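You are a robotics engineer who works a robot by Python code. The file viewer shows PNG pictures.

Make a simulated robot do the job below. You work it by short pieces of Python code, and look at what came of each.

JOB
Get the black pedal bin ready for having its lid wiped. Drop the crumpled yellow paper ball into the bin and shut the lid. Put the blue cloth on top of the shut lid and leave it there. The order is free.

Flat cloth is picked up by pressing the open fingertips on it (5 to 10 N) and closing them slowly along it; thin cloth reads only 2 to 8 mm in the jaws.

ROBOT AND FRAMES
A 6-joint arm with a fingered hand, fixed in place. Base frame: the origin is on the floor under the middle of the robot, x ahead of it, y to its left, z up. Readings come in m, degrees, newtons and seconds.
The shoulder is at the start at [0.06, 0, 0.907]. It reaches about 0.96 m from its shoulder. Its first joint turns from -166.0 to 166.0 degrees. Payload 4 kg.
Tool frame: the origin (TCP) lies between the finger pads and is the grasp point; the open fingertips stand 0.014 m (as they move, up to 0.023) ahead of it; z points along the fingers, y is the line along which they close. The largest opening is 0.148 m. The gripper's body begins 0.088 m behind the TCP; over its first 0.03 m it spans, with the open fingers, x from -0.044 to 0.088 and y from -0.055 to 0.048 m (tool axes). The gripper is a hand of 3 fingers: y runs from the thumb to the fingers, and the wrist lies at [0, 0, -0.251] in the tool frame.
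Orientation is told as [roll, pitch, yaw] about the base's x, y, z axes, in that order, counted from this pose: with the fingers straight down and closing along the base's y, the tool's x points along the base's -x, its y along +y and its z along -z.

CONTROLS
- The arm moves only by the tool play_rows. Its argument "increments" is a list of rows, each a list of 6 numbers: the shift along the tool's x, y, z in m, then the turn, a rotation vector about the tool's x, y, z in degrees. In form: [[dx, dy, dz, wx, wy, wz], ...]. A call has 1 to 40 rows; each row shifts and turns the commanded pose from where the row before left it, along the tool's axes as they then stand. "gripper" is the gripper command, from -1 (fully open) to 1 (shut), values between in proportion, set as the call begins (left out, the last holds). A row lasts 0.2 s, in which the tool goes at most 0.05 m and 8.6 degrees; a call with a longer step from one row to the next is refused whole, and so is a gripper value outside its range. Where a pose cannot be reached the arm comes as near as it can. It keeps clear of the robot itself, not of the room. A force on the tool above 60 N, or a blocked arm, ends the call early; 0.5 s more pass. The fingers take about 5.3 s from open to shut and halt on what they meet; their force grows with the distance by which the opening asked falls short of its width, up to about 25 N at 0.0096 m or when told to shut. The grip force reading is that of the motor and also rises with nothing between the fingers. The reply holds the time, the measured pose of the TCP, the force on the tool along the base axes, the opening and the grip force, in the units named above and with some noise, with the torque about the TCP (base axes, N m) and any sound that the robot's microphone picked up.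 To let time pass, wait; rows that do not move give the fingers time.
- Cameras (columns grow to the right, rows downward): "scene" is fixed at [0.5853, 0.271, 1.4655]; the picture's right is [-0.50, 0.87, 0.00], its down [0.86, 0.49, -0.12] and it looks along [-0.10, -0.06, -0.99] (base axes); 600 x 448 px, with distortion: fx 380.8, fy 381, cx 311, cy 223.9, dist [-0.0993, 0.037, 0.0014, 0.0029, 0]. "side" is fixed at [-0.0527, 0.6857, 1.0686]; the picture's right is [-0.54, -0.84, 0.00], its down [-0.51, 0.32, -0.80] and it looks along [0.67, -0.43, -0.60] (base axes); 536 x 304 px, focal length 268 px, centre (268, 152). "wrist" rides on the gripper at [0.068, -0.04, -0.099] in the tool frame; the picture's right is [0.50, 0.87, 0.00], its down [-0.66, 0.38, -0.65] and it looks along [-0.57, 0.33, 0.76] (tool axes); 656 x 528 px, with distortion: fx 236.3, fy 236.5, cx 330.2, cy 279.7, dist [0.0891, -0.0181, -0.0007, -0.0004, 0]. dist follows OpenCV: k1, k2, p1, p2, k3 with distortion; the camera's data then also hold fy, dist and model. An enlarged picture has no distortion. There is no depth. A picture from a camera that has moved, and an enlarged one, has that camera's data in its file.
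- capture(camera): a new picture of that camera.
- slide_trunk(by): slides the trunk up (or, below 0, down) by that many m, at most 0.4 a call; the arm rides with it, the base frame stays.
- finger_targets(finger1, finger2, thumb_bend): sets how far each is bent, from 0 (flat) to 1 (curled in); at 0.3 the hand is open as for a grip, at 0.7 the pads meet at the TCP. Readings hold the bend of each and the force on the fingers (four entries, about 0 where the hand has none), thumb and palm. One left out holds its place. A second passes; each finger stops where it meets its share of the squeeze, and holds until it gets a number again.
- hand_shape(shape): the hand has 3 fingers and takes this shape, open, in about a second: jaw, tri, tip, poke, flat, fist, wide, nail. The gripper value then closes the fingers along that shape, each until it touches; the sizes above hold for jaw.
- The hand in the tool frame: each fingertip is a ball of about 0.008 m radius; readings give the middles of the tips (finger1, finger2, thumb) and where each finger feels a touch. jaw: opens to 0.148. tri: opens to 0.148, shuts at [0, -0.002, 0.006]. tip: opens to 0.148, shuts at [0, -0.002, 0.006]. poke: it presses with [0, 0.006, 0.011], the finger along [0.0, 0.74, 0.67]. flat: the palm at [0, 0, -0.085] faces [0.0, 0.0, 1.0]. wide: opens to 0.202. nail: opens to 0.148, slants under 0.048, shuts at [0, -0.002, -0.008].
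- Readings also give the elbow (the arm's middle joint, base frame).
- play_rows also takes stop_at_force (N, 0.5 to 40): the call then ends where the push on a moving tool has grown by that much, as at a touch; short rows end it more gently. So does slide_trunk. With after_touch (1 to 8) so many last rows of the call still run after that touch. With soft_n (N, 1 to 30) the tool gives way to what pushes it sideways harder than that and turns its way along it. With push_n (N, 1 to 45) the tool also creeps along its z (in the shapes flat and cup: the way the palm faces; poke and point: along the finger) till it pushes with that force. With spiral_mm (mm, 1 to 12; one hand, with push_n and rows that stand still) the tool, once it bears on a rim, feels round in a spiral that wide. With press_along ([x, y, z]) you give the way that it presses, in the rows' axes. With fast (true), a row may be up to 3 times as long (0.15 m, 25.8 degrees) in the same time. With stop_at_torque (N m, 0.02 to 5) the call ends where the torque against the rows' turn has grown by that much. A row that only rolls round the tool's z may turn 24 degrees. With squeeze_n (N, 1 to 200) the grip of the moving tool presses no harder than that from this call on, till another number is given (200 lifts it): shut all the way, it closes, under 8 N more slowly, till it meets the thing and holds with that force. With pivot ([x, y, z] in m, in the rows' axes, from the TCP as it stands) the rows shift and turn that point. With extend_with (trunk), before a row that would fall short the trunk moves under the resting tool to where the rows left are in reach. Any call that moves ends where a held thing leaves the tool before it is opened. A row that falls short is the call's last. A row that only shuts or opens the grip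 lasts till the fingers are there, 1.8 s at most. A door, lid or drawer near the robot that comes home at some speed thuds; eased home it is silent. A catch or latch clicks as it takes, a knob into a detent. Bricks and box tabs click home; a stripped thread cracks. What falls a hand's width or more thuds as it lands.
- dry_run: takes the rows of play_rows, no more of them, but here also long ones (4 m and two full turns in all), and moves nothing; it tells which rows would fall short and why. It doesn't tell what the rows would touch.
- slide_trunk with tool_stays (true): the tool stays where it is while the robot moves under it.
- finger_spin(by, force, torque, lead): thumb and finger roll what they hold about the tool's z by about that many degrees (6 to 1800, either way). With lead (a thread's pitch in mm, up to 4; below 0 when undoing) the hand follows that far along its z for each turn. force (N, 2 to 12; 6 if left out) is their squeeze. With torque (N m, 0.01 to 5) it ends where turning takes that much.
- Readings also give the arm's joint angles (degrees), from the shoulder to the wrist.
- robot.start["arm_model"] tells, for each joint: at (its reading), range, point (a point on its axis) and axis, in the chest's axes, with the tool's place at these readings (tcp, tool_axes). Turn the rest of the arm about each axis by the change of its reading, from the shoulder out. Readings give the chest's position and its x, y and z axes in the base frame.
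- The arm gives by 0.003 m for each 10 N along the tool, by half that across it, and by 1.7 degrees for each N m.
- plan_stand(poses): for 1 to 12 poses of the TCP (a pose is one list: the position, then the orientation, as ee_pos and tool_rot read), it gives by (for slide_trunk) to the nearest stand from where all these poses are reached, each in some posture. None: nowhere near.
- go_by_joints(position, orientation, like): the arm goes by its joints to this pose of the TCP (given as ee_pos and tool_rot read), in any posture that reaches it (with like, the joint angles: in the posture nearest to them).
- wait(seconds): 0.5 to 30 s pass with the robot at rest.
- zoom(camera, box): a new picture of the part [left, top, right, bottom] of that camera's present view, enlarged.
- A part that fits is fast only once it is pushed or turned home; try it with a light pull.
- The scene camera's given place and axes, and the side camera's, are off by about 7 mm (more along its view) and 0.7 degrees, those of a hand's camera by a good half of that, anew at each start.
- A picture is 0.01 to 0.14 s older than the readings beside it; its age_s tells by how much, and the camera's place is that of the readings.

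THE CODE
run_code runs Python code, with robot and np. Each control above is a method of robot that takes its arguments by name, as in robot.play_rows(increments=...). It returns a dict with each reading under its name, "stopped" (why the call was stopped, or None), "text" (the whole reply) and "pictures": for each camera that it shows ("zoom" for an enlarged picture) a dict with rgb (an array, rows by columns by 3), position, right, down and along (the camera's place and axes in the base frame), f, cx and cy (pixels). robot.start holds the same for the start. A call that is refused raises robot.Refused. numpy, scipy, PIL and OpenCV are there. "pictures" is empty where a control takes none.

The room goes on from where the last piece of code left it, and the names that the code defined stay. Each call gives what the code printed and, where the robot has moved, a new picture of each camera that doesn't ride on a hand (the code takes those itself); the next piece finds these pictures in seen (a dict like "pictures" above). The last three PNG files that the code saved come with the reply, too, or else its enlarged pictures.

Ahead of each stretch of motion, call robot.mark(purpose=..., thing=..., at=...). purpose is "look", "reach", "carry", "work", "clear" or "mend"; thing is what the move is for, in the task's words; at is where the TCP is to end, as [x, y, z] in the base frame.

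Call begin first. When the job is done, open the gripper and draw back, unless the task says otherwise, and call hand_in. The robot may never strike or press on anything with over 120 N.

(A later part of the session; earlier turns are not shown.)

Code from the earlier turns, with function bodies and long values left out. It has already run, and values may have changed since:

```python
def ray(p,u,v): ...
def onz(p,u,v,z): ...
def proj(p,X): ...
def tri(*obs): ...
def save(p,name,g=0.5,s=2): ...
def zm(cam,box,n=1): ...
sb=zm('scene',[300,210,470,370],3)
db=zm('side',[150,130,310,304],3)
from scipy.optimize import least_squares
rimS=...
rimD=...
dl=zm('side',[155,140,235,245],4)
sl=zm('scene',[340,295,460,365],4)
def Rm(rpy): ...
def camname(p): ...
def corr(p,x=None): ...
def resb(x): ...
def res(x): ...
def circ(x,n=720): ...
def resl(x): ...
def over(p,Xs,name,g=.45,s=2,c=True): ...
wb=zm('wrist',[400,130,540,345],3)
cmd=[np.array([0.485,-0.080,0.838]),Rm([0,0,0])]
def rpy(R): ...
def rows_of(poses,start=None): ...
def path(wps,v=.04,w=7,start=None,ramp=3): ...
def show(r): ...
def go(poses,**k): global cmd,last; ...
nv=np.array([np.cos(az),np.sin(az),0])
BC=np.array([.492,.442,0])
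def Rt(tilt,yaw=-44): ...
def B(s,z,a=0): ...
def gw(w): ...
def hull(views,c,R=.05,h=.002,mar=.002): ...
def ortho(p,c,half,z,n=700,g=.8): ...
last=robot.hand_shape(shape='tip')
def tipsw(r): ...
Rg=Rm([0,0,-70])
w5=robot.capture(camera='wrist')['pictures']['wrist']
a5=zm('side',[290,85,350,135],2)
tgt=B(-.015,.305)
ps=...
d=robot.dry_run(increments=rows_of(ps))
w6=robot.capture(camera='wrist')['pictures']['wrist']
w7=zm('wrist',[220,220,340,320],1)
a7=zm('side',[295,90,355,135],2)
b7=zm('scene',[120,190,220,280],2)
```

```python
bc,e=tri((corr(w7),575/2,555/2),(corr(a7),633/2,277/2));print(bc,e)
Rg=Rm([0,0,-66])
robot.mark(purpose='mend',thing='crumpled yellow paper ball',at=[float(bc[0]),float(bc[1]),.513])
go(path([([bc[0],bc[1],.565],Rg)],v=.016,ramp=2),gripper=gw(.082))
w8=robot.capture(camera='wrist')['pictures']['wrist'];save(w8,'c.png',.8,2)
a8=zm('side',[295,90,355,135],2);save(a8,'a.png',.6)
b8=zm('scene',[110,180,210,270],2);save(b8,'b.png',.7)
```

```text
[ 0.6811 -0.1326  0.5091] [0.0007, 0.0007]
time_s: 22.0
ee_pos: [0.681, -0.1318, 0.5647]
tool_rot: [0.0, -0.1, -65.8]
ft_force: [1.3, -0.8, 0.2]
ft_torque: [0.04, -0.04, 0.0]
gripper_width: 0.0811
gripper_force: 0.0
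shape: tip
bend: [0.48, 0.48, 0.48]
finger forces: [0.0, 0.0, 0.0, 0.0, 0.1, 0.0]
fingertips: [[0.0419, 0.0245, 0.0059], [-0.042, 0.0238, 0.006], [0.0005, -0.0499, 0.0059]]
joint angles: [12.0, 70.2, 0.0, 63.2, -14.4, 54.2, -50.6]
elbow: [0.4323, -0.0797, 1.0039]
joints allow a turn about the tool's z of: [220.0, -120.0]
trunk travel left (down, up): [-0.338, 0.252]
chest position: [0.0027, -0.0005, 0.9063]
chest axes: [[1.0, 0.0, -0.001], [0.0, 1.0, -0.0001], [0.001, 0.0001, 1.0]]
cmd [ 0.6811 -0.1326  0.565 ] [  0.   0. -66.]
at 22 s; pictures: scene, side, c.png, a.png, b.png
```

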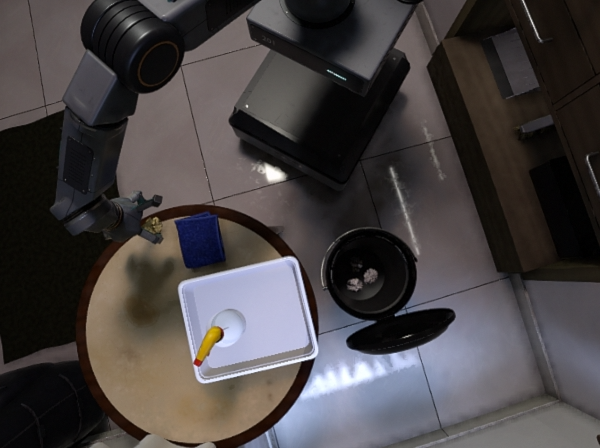

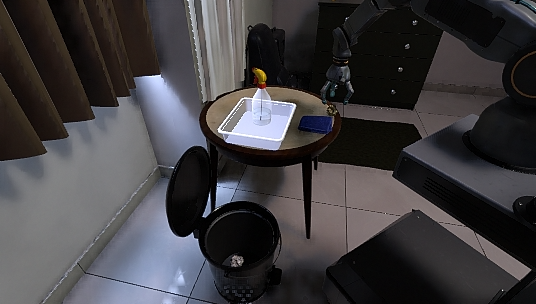

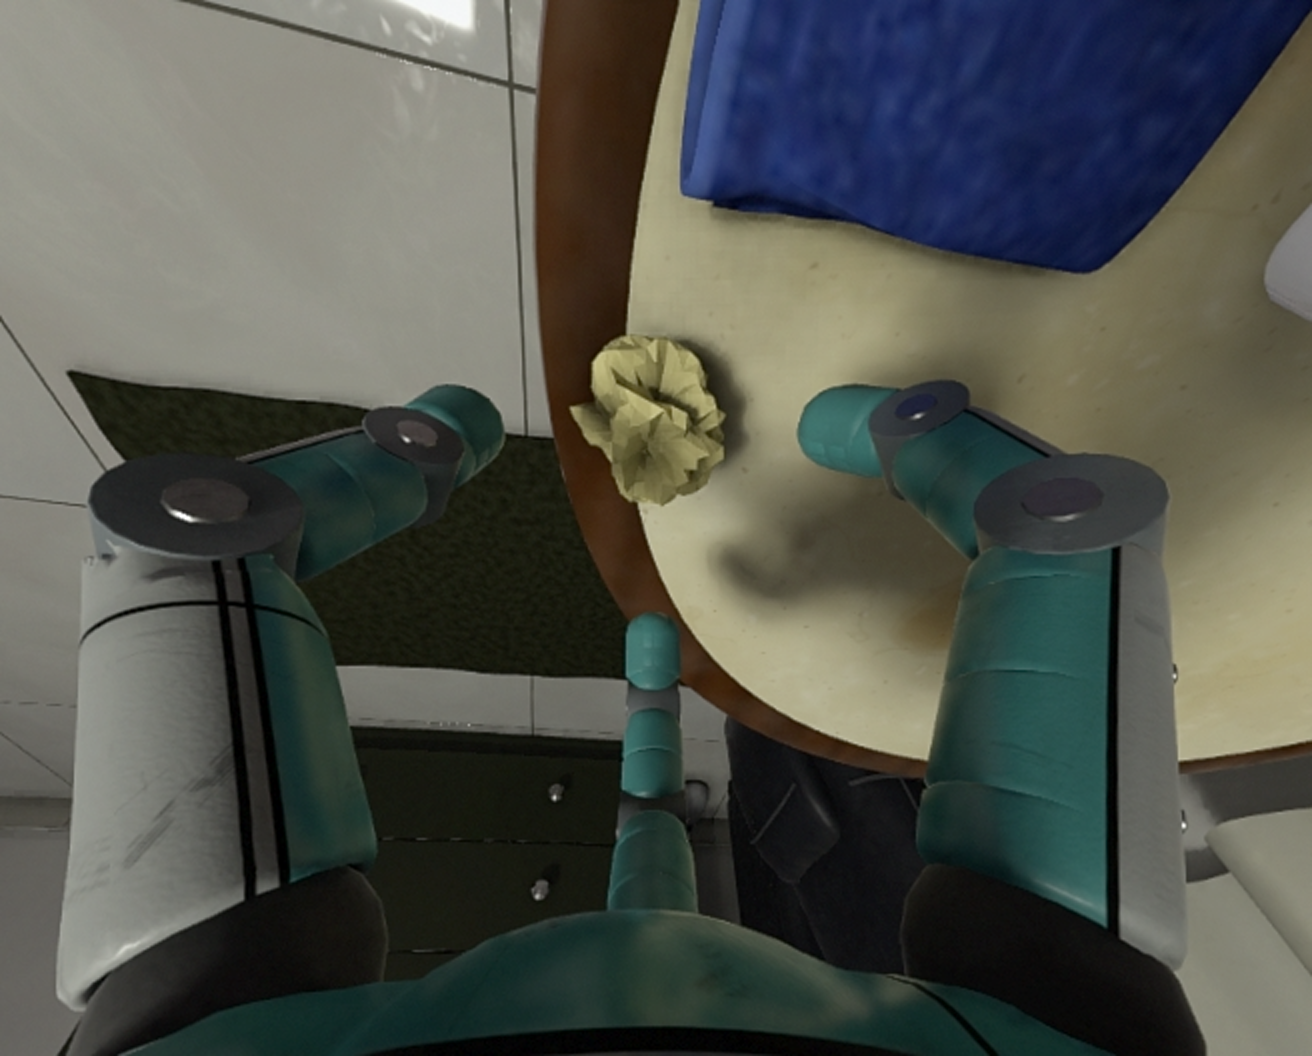

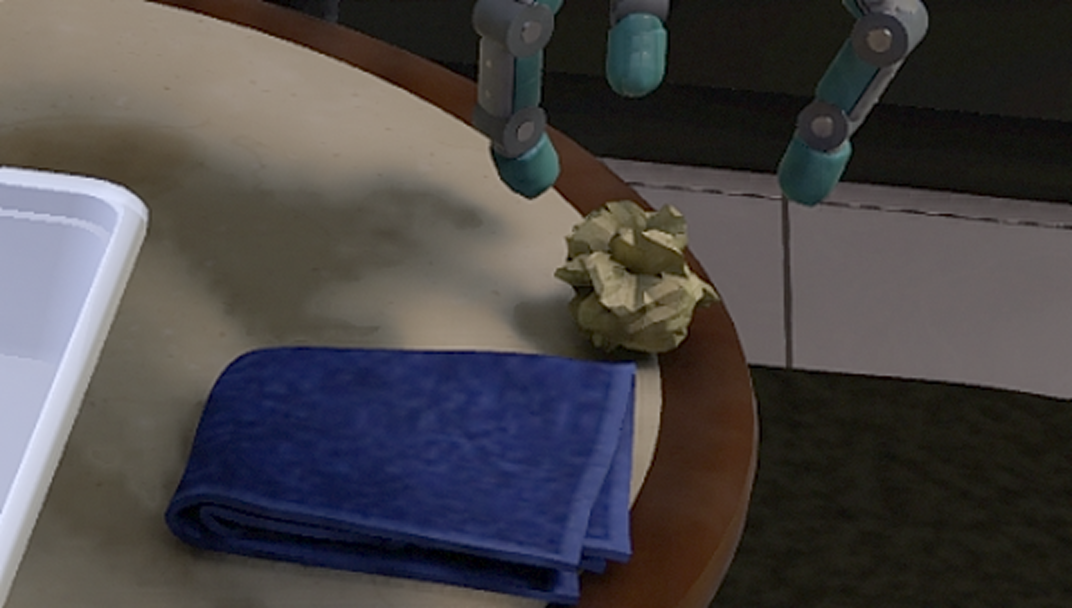

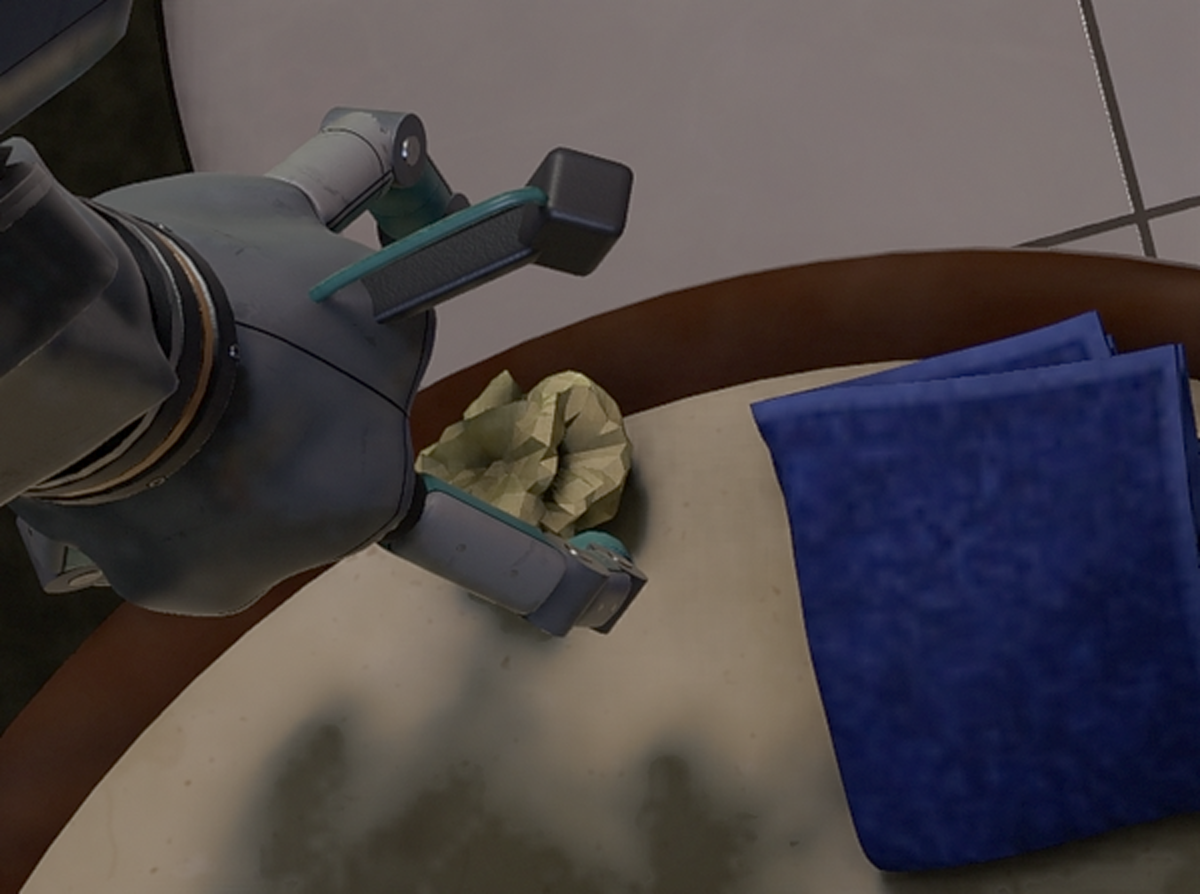

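```python
bc,e=tri((corr(w8),655/2,420/2),(corr(a8),633/2,277/2),(corr(b8),535/2,460/2),(corr(w7),575/2,555/2));print(bc,e)
assert np.linalg.norm(bc[:2]-cmd[0][:2])<.008
pg=np.array([bc[0],bc[1]-.0006,.5105])
robot.mark(purpose='mend',thing='crumpled yellow paper ball',at=list(map(float,pg)))
go(path([(pg,Rg)],v=.016,ramp=2))
if not last['stopped']:
    go([tuple(cmd)]*7,gripper=gw(.044),squeeze_n=2.5)
w9=robot.capture(camera='wrist')['pictures']['wrist'];save(w9,'c.png',.8,2)
a9=zm('side',[295,90,355,135],2);save(a9,'a.png',.6)
print(tipsw(last))
```

```text
[ 0.6781 -0.13    0.5119] [0.001, 0.0014, 0.0013, 0.0013]
time_s: 23.6
ee_pos: [0.6793, -0.1302, 0.5112]
tool_rot: [0.0, -0.1, -65.8]
ft_force: [-0.5, -0.1, 1.0]
ft_torque: [-0.01, -0.01, 0.01]
gripper_width: 0.0811
gripper_force: 0.0
shape: tip
bend: [0.48, 0.48, 0.48]
finger forces: [0.1, 0.0, 0.0, 0.0, 0.0, 0.1]
fingertips: [[0.0419, 0.0245, 0.0059], [-0.042, 0.0238, 0.006], [0.0005, -0.0499, 0.0059]]
joint angles: [11.9, 76.3, 0.0, 60.1, -13.4, 50.7, -49.4]
elbow: [0.4432, -0.0808, 0.9624]
joints allow a turn about the tool's z of: [220.0, -120.0]
trunk travel left (down, up): [-0.338, 0.252]
chest position: [0.0028, -0.0005, 0.9063]
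chest axes: [[1.0, 0.0, -0.0011], [0.0, 1.0, -0.0001], [0.0011, 0.0001, 1.0]]
cmd [ 0.6781 -0.1306  0.5105] [  0.   0. -66.]
time_s: 25.7
ee_pos: [0.6781, -0.1302, 0.5109]
tool_rot: [0.0, -0.1, -65.8]
ft_force: [0.3, -0.3, 0.5]
mean force: [0.14, -0.12, 0.1]
ft_torque: [-0.03, 0.02, -0.01]
gripper_width: 0.0462
gripper_force: 2.2
shape: tip
bend: [0.57, 0.57, 0.58]
finger forces: [1.9, 1.6, 0.1, 0.1, 1.6, 0.0]
fingertips: [[0.0279, 0.0157, 0.0059], [-0.0267, 0.0153, 0.0051], [0.0006, -0.029, 0.006]]
touch: [[0.0231, 0.0128, 0.0049], [-0.0226, 0.0126, 0.0056], [0.0003, -0.0234, 0.004]]
joint angles: [11.9, 76.2, 0.0, 60.5, -13.3, 50.4, -49.3]
elbow: [0.439, -0.0788, 0.9639]
joints allow a turn about the tool's z of: [220.0, -120.0]
trunk travel left (down, up): [-0.338, 0.252]
chest position: [0.0027, -0.0005, 0.9063]
chest axes: [[1.0, 0.0, -0.001], [0.0, 1.0, -0.0001], [0.001, 0.0001, 1.0]]
cmd [ 0.6781 -0.1306  0.5105] [  0.   0. -66.]
[[ 0.681  -0.0983  0.505 ]
 [ 0.703  -0.1483  0.5058]
 [ 0.6514 -0.1416  0.5049]]
at 26 s; pictures: scene, side, c.png, a.png
```

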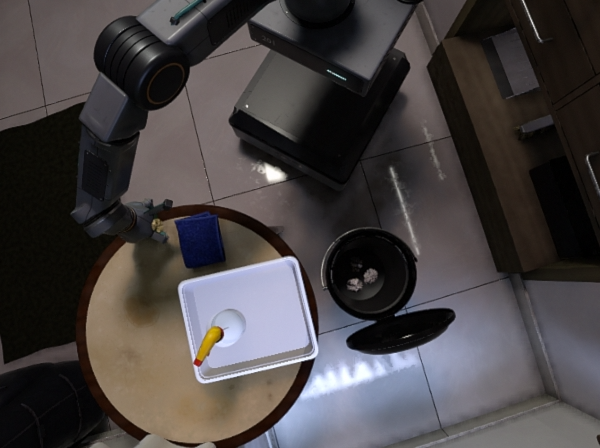

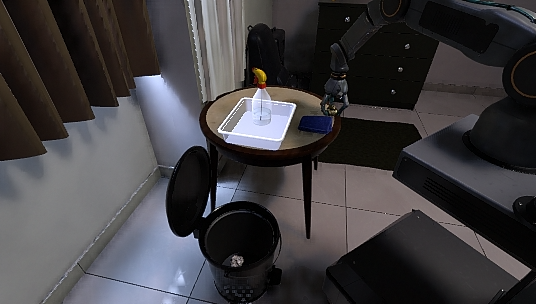

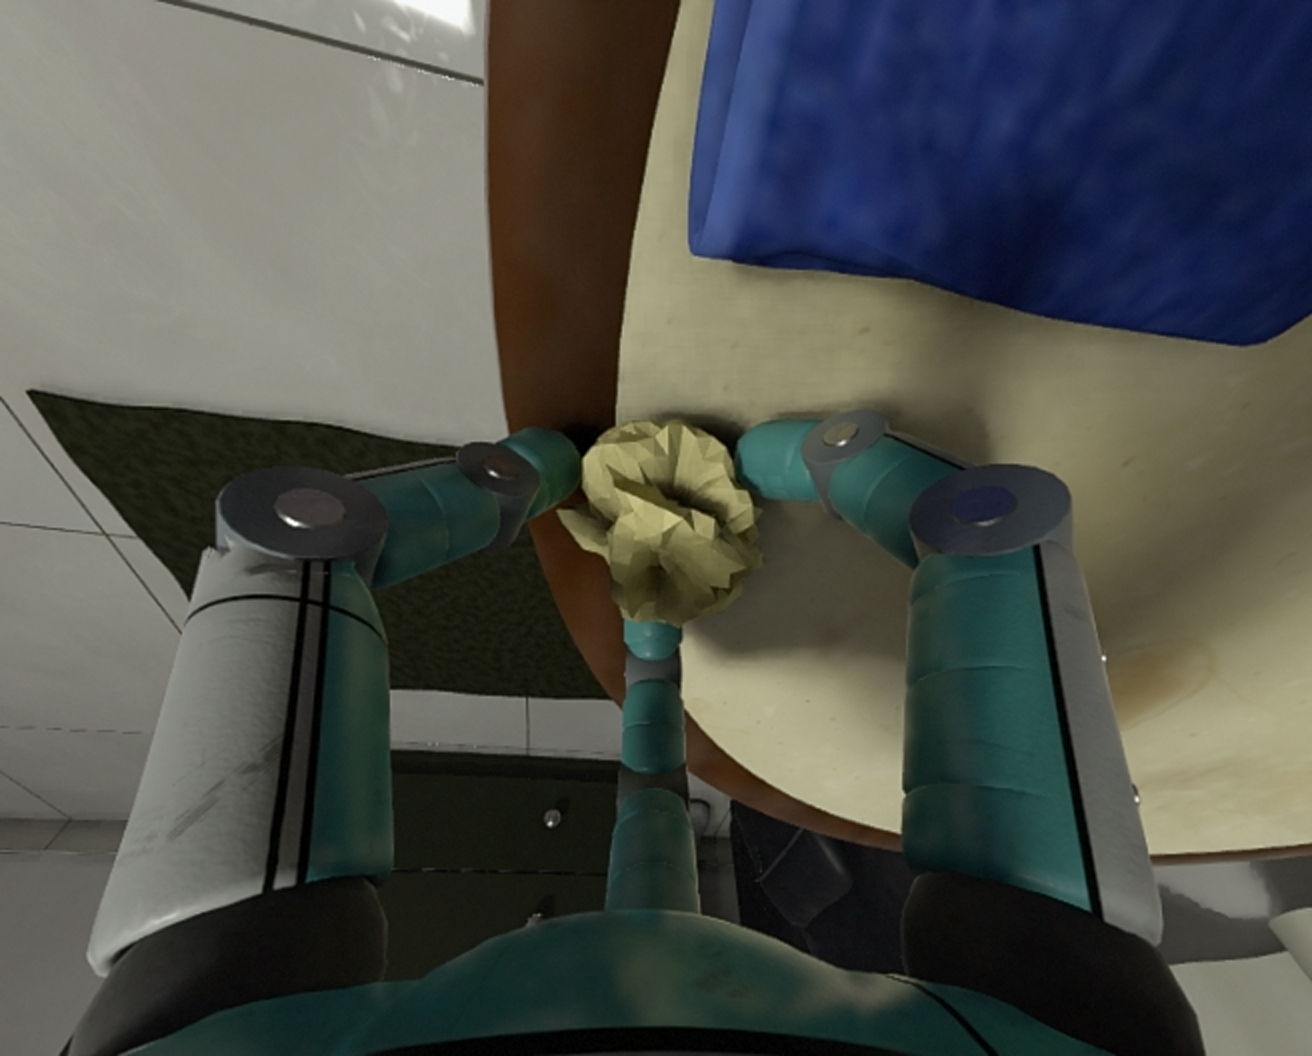

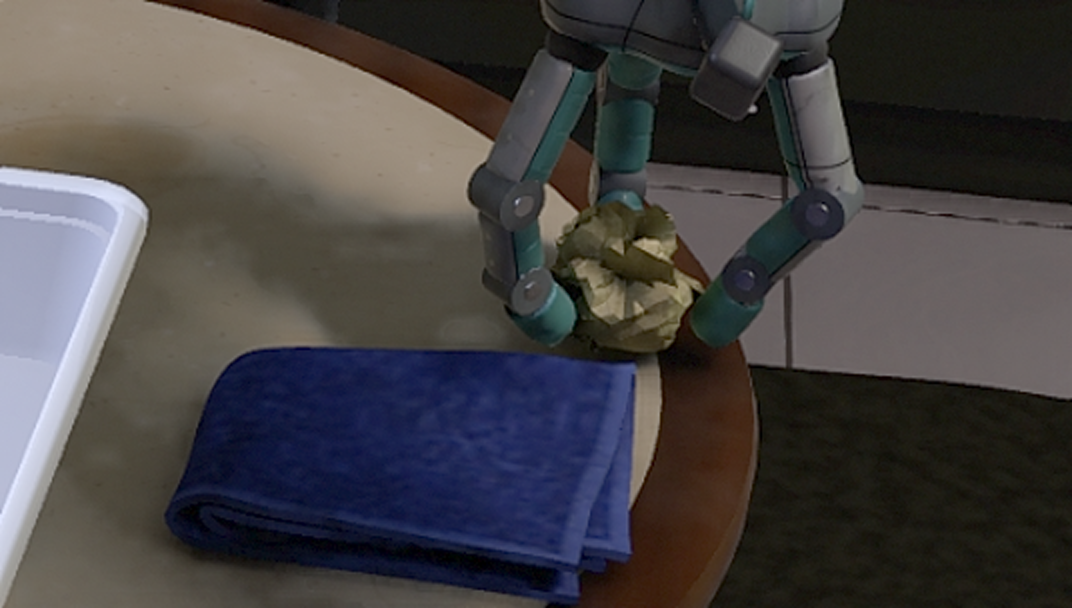

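```python
robot.mark(purpose='carry',thing='crumpled yellow paper ball',at=list(map(float,tgt)))
go(path([(pg+[0.001,.004,.012],Rg),(pg+[.002,.02,.032],Rg)],v=.006,ramp=2),gripper=gw(.036),squeeze_n=2.5)
w9=robot.capture(camera='wrist')['pictures']['wrist'];save(w9,'c.png',.8,2)
a9=zm('side',[295,90,355,135],2);save(a9,'a.png',.6)
```

```text
time_s: 27.8
ee_pos: [0.6812, -0.1098, 0.5431]
tool_rot: [0.0, -0.1, -65.8]
ft_force: [0.9, 0.0, -0.2]
ft_torque: [-0.01, -0.01, 0.0]
gripper_width: 0.0459
gripper_force: 2.2
shape: tip
bend: [0.57, 0.58, 0.58]
finger forces: [1.8, 1.3, 0.0, 0.0, 1.6, 0.0]
fingertips: [[0.0279, 0.0157, 0.0059], [-0.0267, 0.0153, 0.0051], [0.0006, -0.029, 0.006]]
touch: [[0.0222, 0.0133, 0.0053], [-0.0217, 0.0122, 0.0048], [-0.0011, -0.0227, 0.0045]]
joint angles: [10.1, 72.0, 0.0, 63.7, -13.6, 51.4, -47.8]
elbow: [0.4399, -0.0696, 0.9903]
joints allow a turn about the tool's z of: [220.0, -120.0]
trunk travel left (down, up): [-0.338, 0.252]
chest position: [0.0027, -0.0005, 0.9063]
chest axes: [[1.0, 0.0, -0.001], [0.0, 1.0, -0.0002], [0.001, 0.0002, 1.0]]
cmd [ 0.6801 -0.1106  0.5425] [  0.   0. -66.]
at 28 s; pictures: scene, side, c.png, a.png
```

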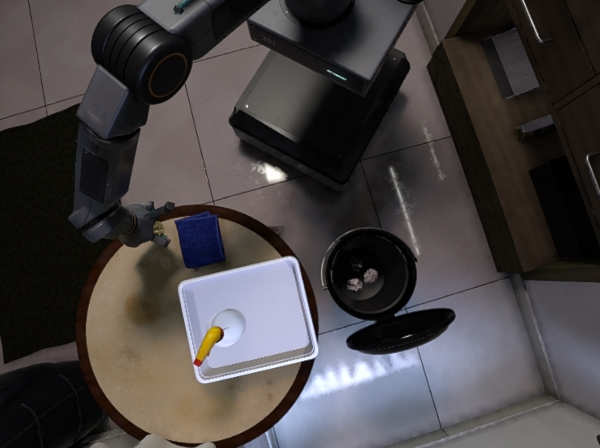

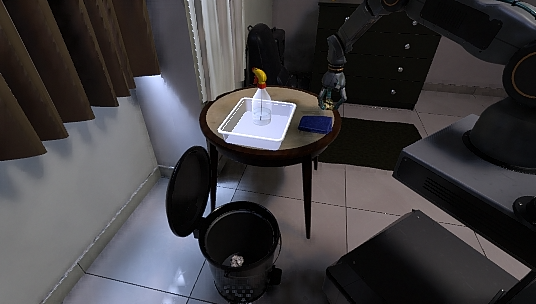

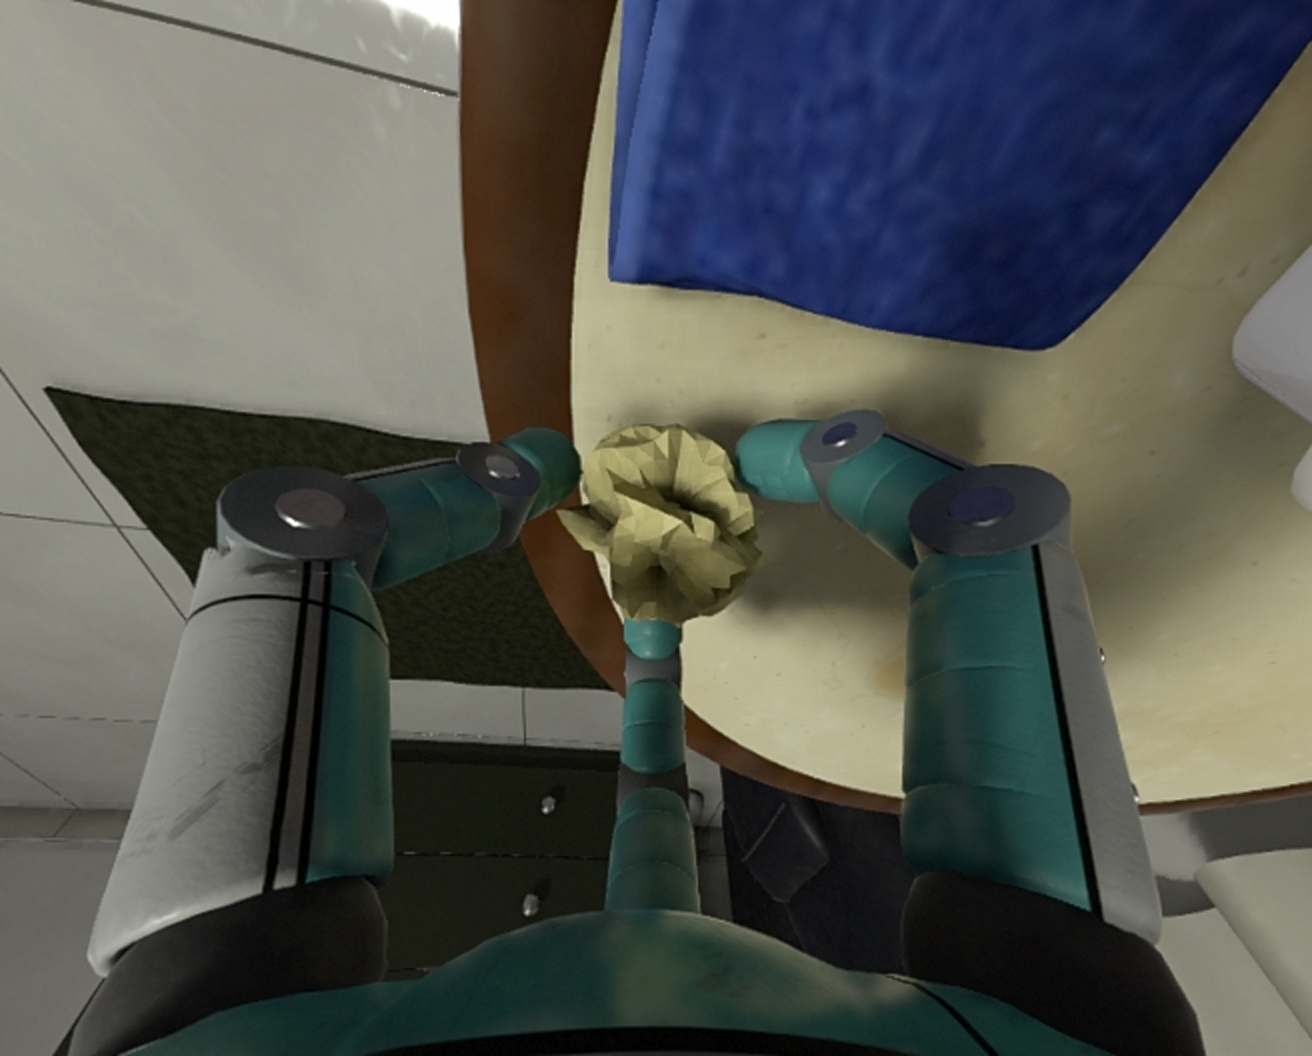

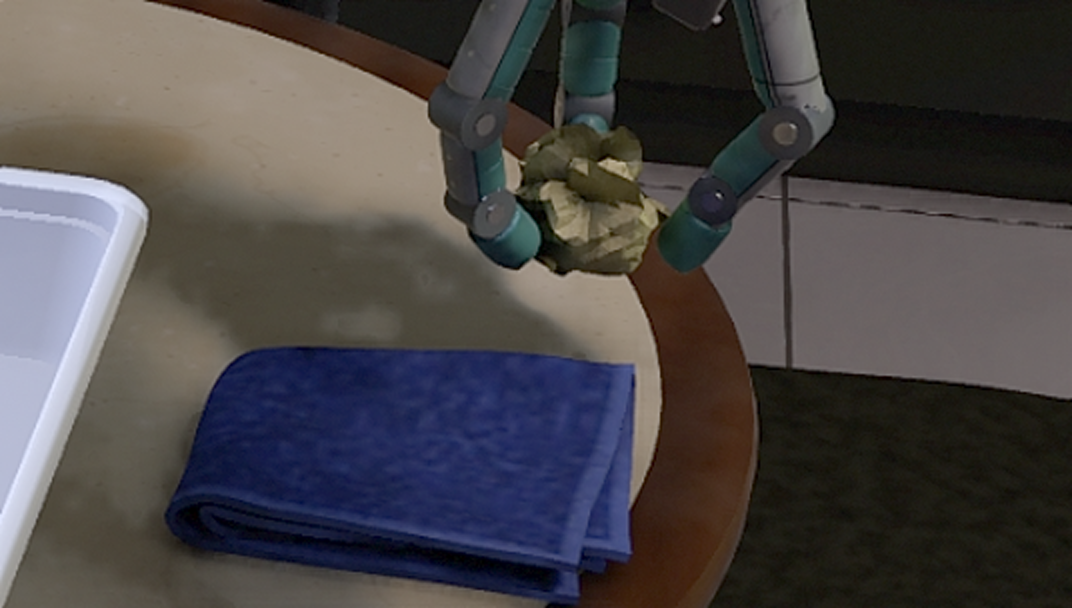

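```python
ps=path([([.655,.0,.59],Rm([0,0,-62])),([.575,.22,.605],Rm([0,0,-54])),([.50,.39,.555],Rm([0,0,-47])),(B(-.015,.43),Rt(0)),(tgt,Rt(0))],v=.03,ramp=5)
d=robot.dry_run(increments=rows_of(ps));print(len(ps),d['text'])
if d['text'].startswith('every'):
    robot.mark(purpose='carry',thing='crumpled yellow paper ball',at=list(map(float,tgt)))
    go(ps)
w6=robot.capture(camera='wrist')['pictures']['wrist'];save(w6,'c.png',.6,2)
```

```text
32 every row is in reach
fingertips at the last pose, as now bent (base frame): [[0.473, 0.462, 0.298], [0.513, 0.424, 0.298], [0.462, 0.411, 0.298]]
time_s: 34.8
ee_pos: [0.4812, 0.4325, 0.3039]
tool_rot: [0.0, -0.1, -44.2]
ft_force: [0.1, -0.3, -0.5]
ft_torque: [-0.03, 0.0, -0.02]
gripper_width: 0.0462
gripper_force: 2.0
shape: tip
bend: [0.57, 0.58, 0.58]
finger forces: [1.7, 1.4, 0.1, 0.0, 1.6, 0.1]
fingertips: [[0.0285, 0.0163, 0.0051], [-0.0269, 0.0161, 0.0051], [0.0006, -0.029, 0.006]]
touch: [[0.0219, 0.0131, 0.0056], [-0.0211, 0.0121, 0.0046], [-0.0014, -0.0231, 0.0035]]
joint angles: [-45.7, 105.6, 0.0, 32.9, -12.7, 48.2, -12.6]
elbow: [0.3171, 0.2612, 0.7657]
joints allow a turn about the tool's z of: [180.0, -160.0]
trunk travel left (down, up): [-0.338, 0.252]
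chest position: [-0.0, 0.0016, 0.9069]
chest axes: [[1.0, 0.0, -0.0005], [0.0, 1.0, -0.0014], [0.0005, 0.0014, 1.0]]
cmd [0.4816 0.4312 0.305 ] [  0.   0. -44.]
at 35 s; pictures: scene, side, c.png
```

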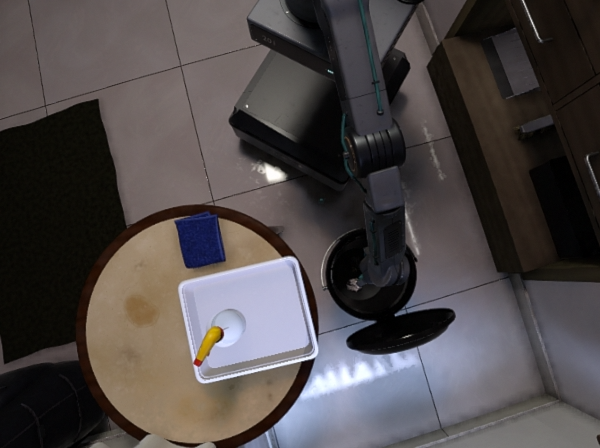

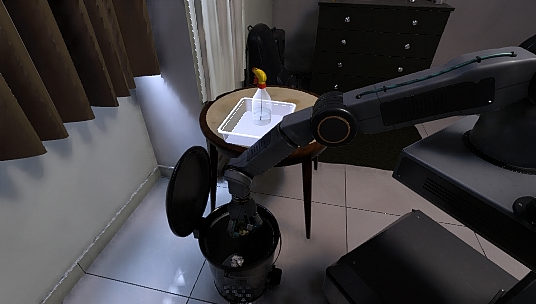

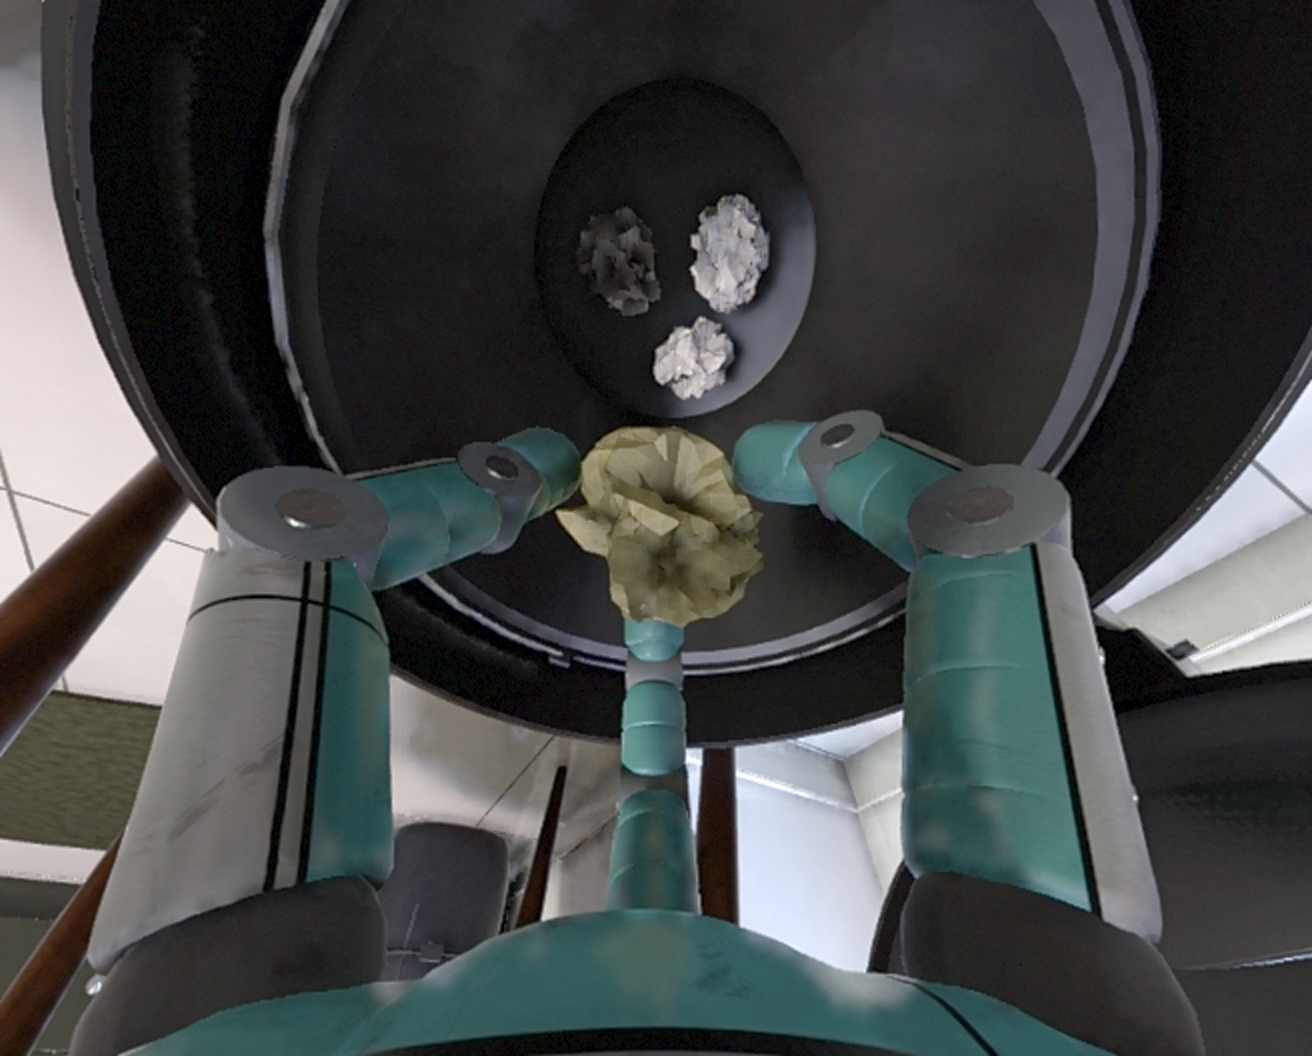

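```python
robot.mark(purpose='clear',thing='crumpled yellow paper ball',at=list(map(float,tgt)))
go([tuple(cmd)],gripper=gw(.075))
w10=robot.capture(camera='wrist')['pictures']['wrist'];save(w10,'c.png',.6,1)
rimW=np.array([(75,0),(70,130),(92,290),(140,420),(200,520),(400,678),(500,720),(600,740),(720,748),(820,733),(900,710),(1110,595),(1200,510),(1300,385)])/2
def res(x):
    r=[]
    for p,pts_ in((sb,rimS),(db,rimD),(w6,rimW)):
        for u,v in pts_:
            r.append(np.linalg.norm(onz(corr(p),u,v,x[2])[:2]-x[:2])-x[3])
    return r
f=least_squares(res,[.5,.4,.3,.13]);print(f.x,np.round(f.fun,3))
print('hinge',tri((corr(w6),1137/2,630/2),(corr(sl),357/2,341/2),(corr(wb),650/2,634/2)))
print('hinge2',tri((corr(w6),1188/2,676/2),(corr(sl),361/2,364/2),(corr(dl),866/3,669/3),(corr(wb),648/2,670/2)))
hz=zm('side',[180,210,220,245],3);save(hz,'a.png',.4)
hw=zm('wrist',[530,270,656,400],3);save(hw,'b.png',.4,1.5)
```

```text
time_s: 35.9
ee_pos: [0.4811, 0.4325, 0.304]
tool_rot: [0.0, -0.1, -44.2]
ft_force: [0.8, 0.4, -0.3]
mean force: [-0.01, -0.11, 0.01]
ft_torque: [0.02, 0.0, 0.0]
gripper_width: 0.0743
gripper_force: 0.1
shape: tip
bend: [0.5, 0.5, 0.5]
finger forces: [0.1, 0.0, 0.0, 0.0, 0.0, 0.0]
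fingertips: [[0.0388, 0.0224, 0.0055], [-0.0397, 0.0216, 0.0056], [-0.0005, -0.0447, 0.0063]]
joint angles: [-45.7, 105.6, 0.0, 33.0, -12.7, 48.1, -12.6]
elbow: [0.3171, 0.2612, 0.7657]
joints allow a turn about the tool's z of: [180.0, -160.0]
trunk travel left (down, up): [-0.338, 0.252]
chest position: [-0.0, 0.0016, 0.9069]
chest axes: [[1.0, 0.0, -0.0005], [0.0, 1.0, -0.0014], [0.0005, 0.0014, 1.0]]
heard: thud
cmd [0.4816 0.4312 0.305 ] [  0.   0. -44.]
[0.4913 0.4428 0.286  0.14  ] [ 0.001 -0.001 -0.001  0.    -0.001 -0.005 -0.007 -0.004 -0.002 -0.002
 -0.001 -0.001 -0.001  0.     0.002  0.002 -0.002 -0.006 -0.007 -0.003
 -0.002 -0.003 -0.004 -0.     0.004  0.008  0.008  0.007  0.006  0.001
 -0.004 -0.004 -0.002 -0.     0.003  0.003  0.004  0.002  0.005  0.004
  0.003  0.002  0.     0.   ]
hinge (array([0.6021, 0.5481, 0.2727]), [0.0406, 0.025, 0.0175])
hinge2 (array([0.6065, 0.5422, 0.2992]), [0.0471, 0.0208, 0.0095, 0.023])
at 36 s; pictures: scene, side, c.png, a.png, b.png
```

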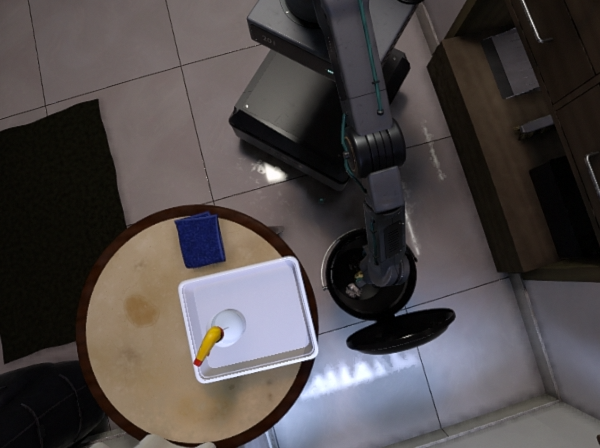

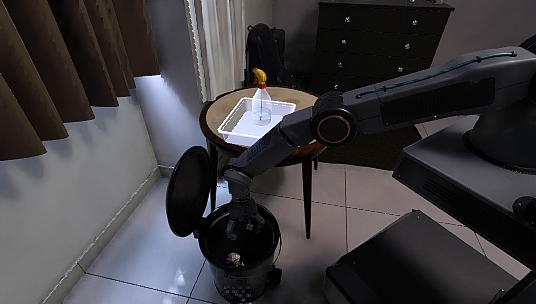

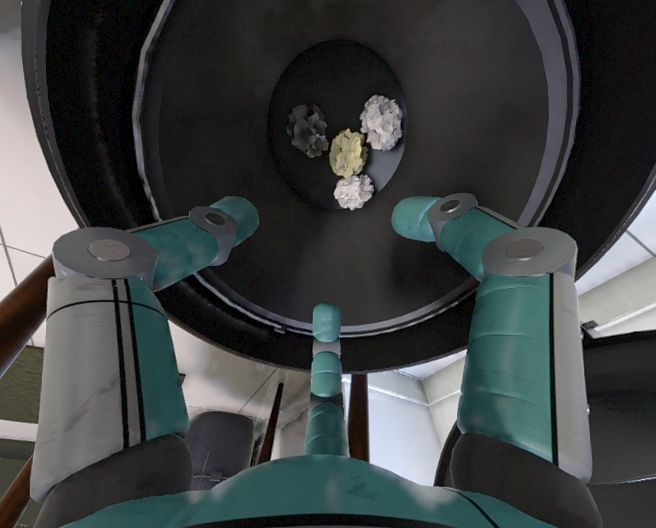

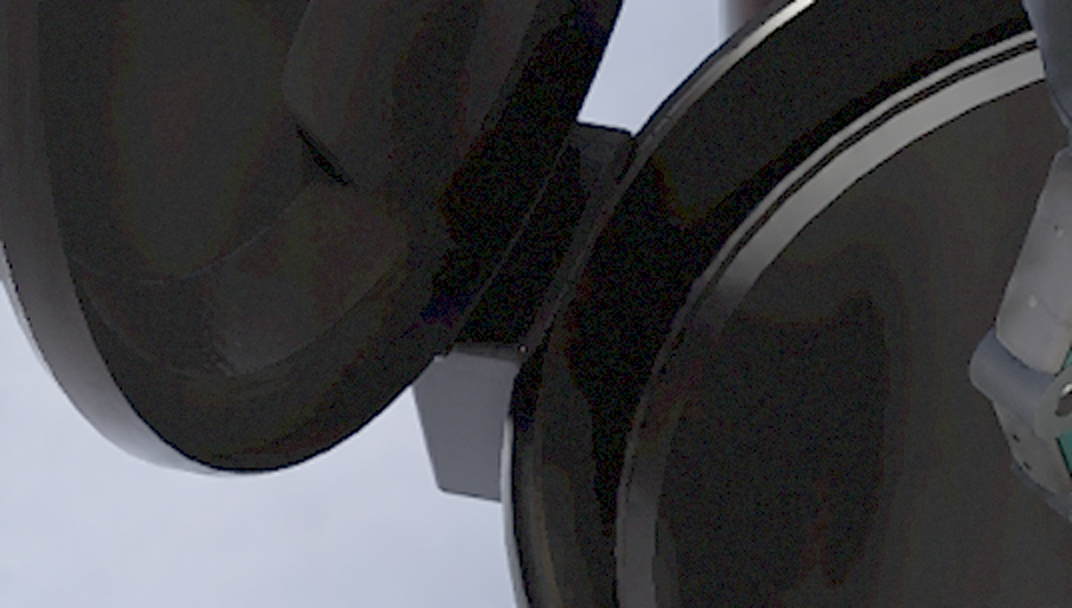

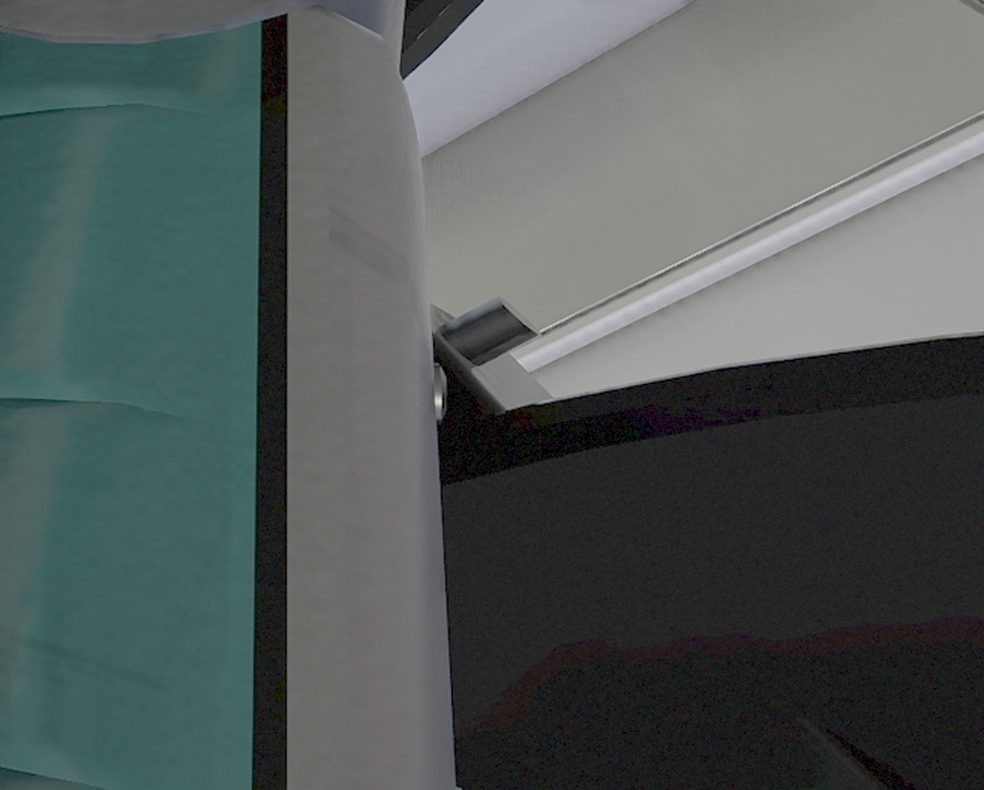

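```python
HS,HZ=.157,.300
def L(th,rho,h,a=0):
    t=np.radians(th);return B(HS-rho*np.cos(t)+h*np.sin(t),HZ+rho*np.sin(t)+h*np.cos(t),a)
def prof(H): # (radius, h)
    return [(.144,-.017),(.144,-.005),(.138,0.0),(.128,.002)]+[(r,.002+(H-.002)*(1-(r/.128)**2.5)) for r in np.linspace(.125,0,26)]
def lidpts(th,H=.035,n=120,solid=True):
    P=[]
    pr=prof(H)+([(r,-.017) for r in np.linspace(.14,0,29)] if solid else [])+[(.144,-.011)]
    for r,h in pr:
        for t in np.linspace(0,2*np.pi,n,endpoint=False): P.append(L(th,HS+r*np.cos(t),h,r*np.sin(t)))
    return np.array(P)
over(sl,lidpts(90.5,.035,60,False),'a.png');over(dl,lidpts(90.5,.035,40,False),'b.png')
def handpts(p,R,r=.045):
    ch=np.array([(r,.006),(r+.0126,-.012),(r+.021,-.045),(.04,-.088)])
    ch=np.vstack([np.linspace(ch[i],ch[i+1],6) for i in range(3)])
    return [p+np.c_[ch[:,0]*np.cos(a),ch[:,0]*np.sin(a),ch[:,1]]@R.T for a in np.radians([30,150,270])]
from scipy.spatial import cKDTree
def clear(p,R,T): return [round(float(T.query(h)[0].min()-.009),3) for h in handpts(p,R)]
TT=np.array([0,-.045,.006])
def cage(th,tau,rho,h):
    R=Rt(tau);return (L(th,rho,h)-R@TT,R)
T90=cKDTree(lidpts(90.5))
c0=cage(90.5,27,.241,-.034);print(c0[0],(c0[0]-BC)@nv,clear(*c0,T90))
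ap=path([(B(.005,.46),Rt(9)),(B(.06,.59),Rt(21)),(B(.135,.628),Rt(27))],v=.035)
for p,R in ap: print(p,clear(p,R,T90))
ap2=path([(B(.153,.605),Rt(27)),c0],v=.015,start=ap[-1],ramp=2)
for p,R in ap2: print(p,clear(p,R,T90))
def arc(th):
    u=(90.5-th)/(90.5-6);return cage(th,27+u*29,.241+u*.043,-.034+u*.008)
ar=[arc(t) for t in np.linspace(85,6,14)]
for t,(p,R) in zip(np.linspace(85,6,14),ar): print(round(t),p,clear(p,R,cKDTree(lidpts(t,n=80))))
print(robot.dry_run(increments=rows_of(ap+ap2+ar))['text'])
```

```text
[0.6049 0.5589 0.5671] 0.16247574026096553 [0.008, 0.008, 0.008]
[0.4816 0.4312 0.3119] [0.114, 0.114, 0.187]
[0.4821 0.4317 0.3301] [0.114, 0.114, 0.188]
[0.4838 0.4335 0.3598] [0.113, 0.113, 0.188]
[0.4869 0.4367 0.3938] [0.11, 0.11, 0.183]
[0.491  0.441  0.4276] [0.106, 0.106, 0.177]
[0.4956 0.4458 0.4612] [0.101, 0.101, 0.171]
[0.5014 0.4517 0.4945] [0.094, 0.094, 0.162]
[0.5089 0.4595 0.5271] [0.084, 0.084, 0.151]
[0.5186 0.4696 0.5584] [0.071, 0.071, 0.136]
[0.5317 0.4831 0.5869] [0.053, 0.053, 0.116]
[0.5504 0.5025 0.608 ] [0.03, 0.03, 0.088]
[0.5691 0.5219 0.6205] [0.021, 0.021, 0.061]
[0.5812 0.5343 0.6262] [0.025, 0.025, 0.043]
[0.5858 0.5391 0.628 ] [0.027, 0.027, 0.036]
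[0.5878 0.5412 0.6253] [0.025, 0.025, 0.033]
[0.5928 0.5464 0.6176] [0.02, 0.02, 0.026]
[0.5978 0.5516 0.6065] [0.017, 0.017, 0.019]
[0.6011 0.555  0.5942] [0.013, 0.013, 0.014]
[0.6036 0.5576 0.5815] [0.014, 0.014, 0.01]
[0.6047 0.5587 0.571 ] [0.01, 0.01, 0.008]
[0.6049 0.5589 0.5671] [0.008, 0.008, 0.008]
85 [0.5885 0.5419 0.5669] [0.01, 0.01, 0.008]
79 [0.5703 0.5231 0.5643] [0.012, 0.012, 0.007]
73 [0.5523 0.5045 0.5589] [0.013, 0.013, 0.006]
67 [0.5346 0.4861 0.5508] [0.014, 0.014, 0.006]
61 [0.5174 0.4683 0.5401] [0.014, 0.014, 0.005]
55 [0.501  0.4513 0.5268] [0.015, 0.015, 0.005]
49 [0.4855 0.4352 0.511 ] [0.015, 0.015, 0.004]
42 [0.471  0.4203 0.4928] [0.015, 0.015, 0.004]
36 [0.4579 0.4067 0.4724] [0.014, 0.014, 0.003]
30 [0.4462 0.3946 0.4499] [0.013, 0.013, 0.002]
24 [0.4362 0.3842 0.4257] [0.012, 0.012, 0.002]
18 [0.4278 0.3756 0.3998] [0.011, 0.011, 0.001]
12 [0.4214 0.3689 0.3727] [0.009, 0.009, 0.001]
6 [0.417  0.3643 0.3445] [0.007, 0.007, 0.0]
every row is in reach
fingertips at the last pose, as now bent (base frame): [[0.402, 0.405, 0.359], [0.457, 0.35, 0.359], [0.403, 0.35, 0.303]]
at 36 s; pictures: scene, side, a.png, b.png
```

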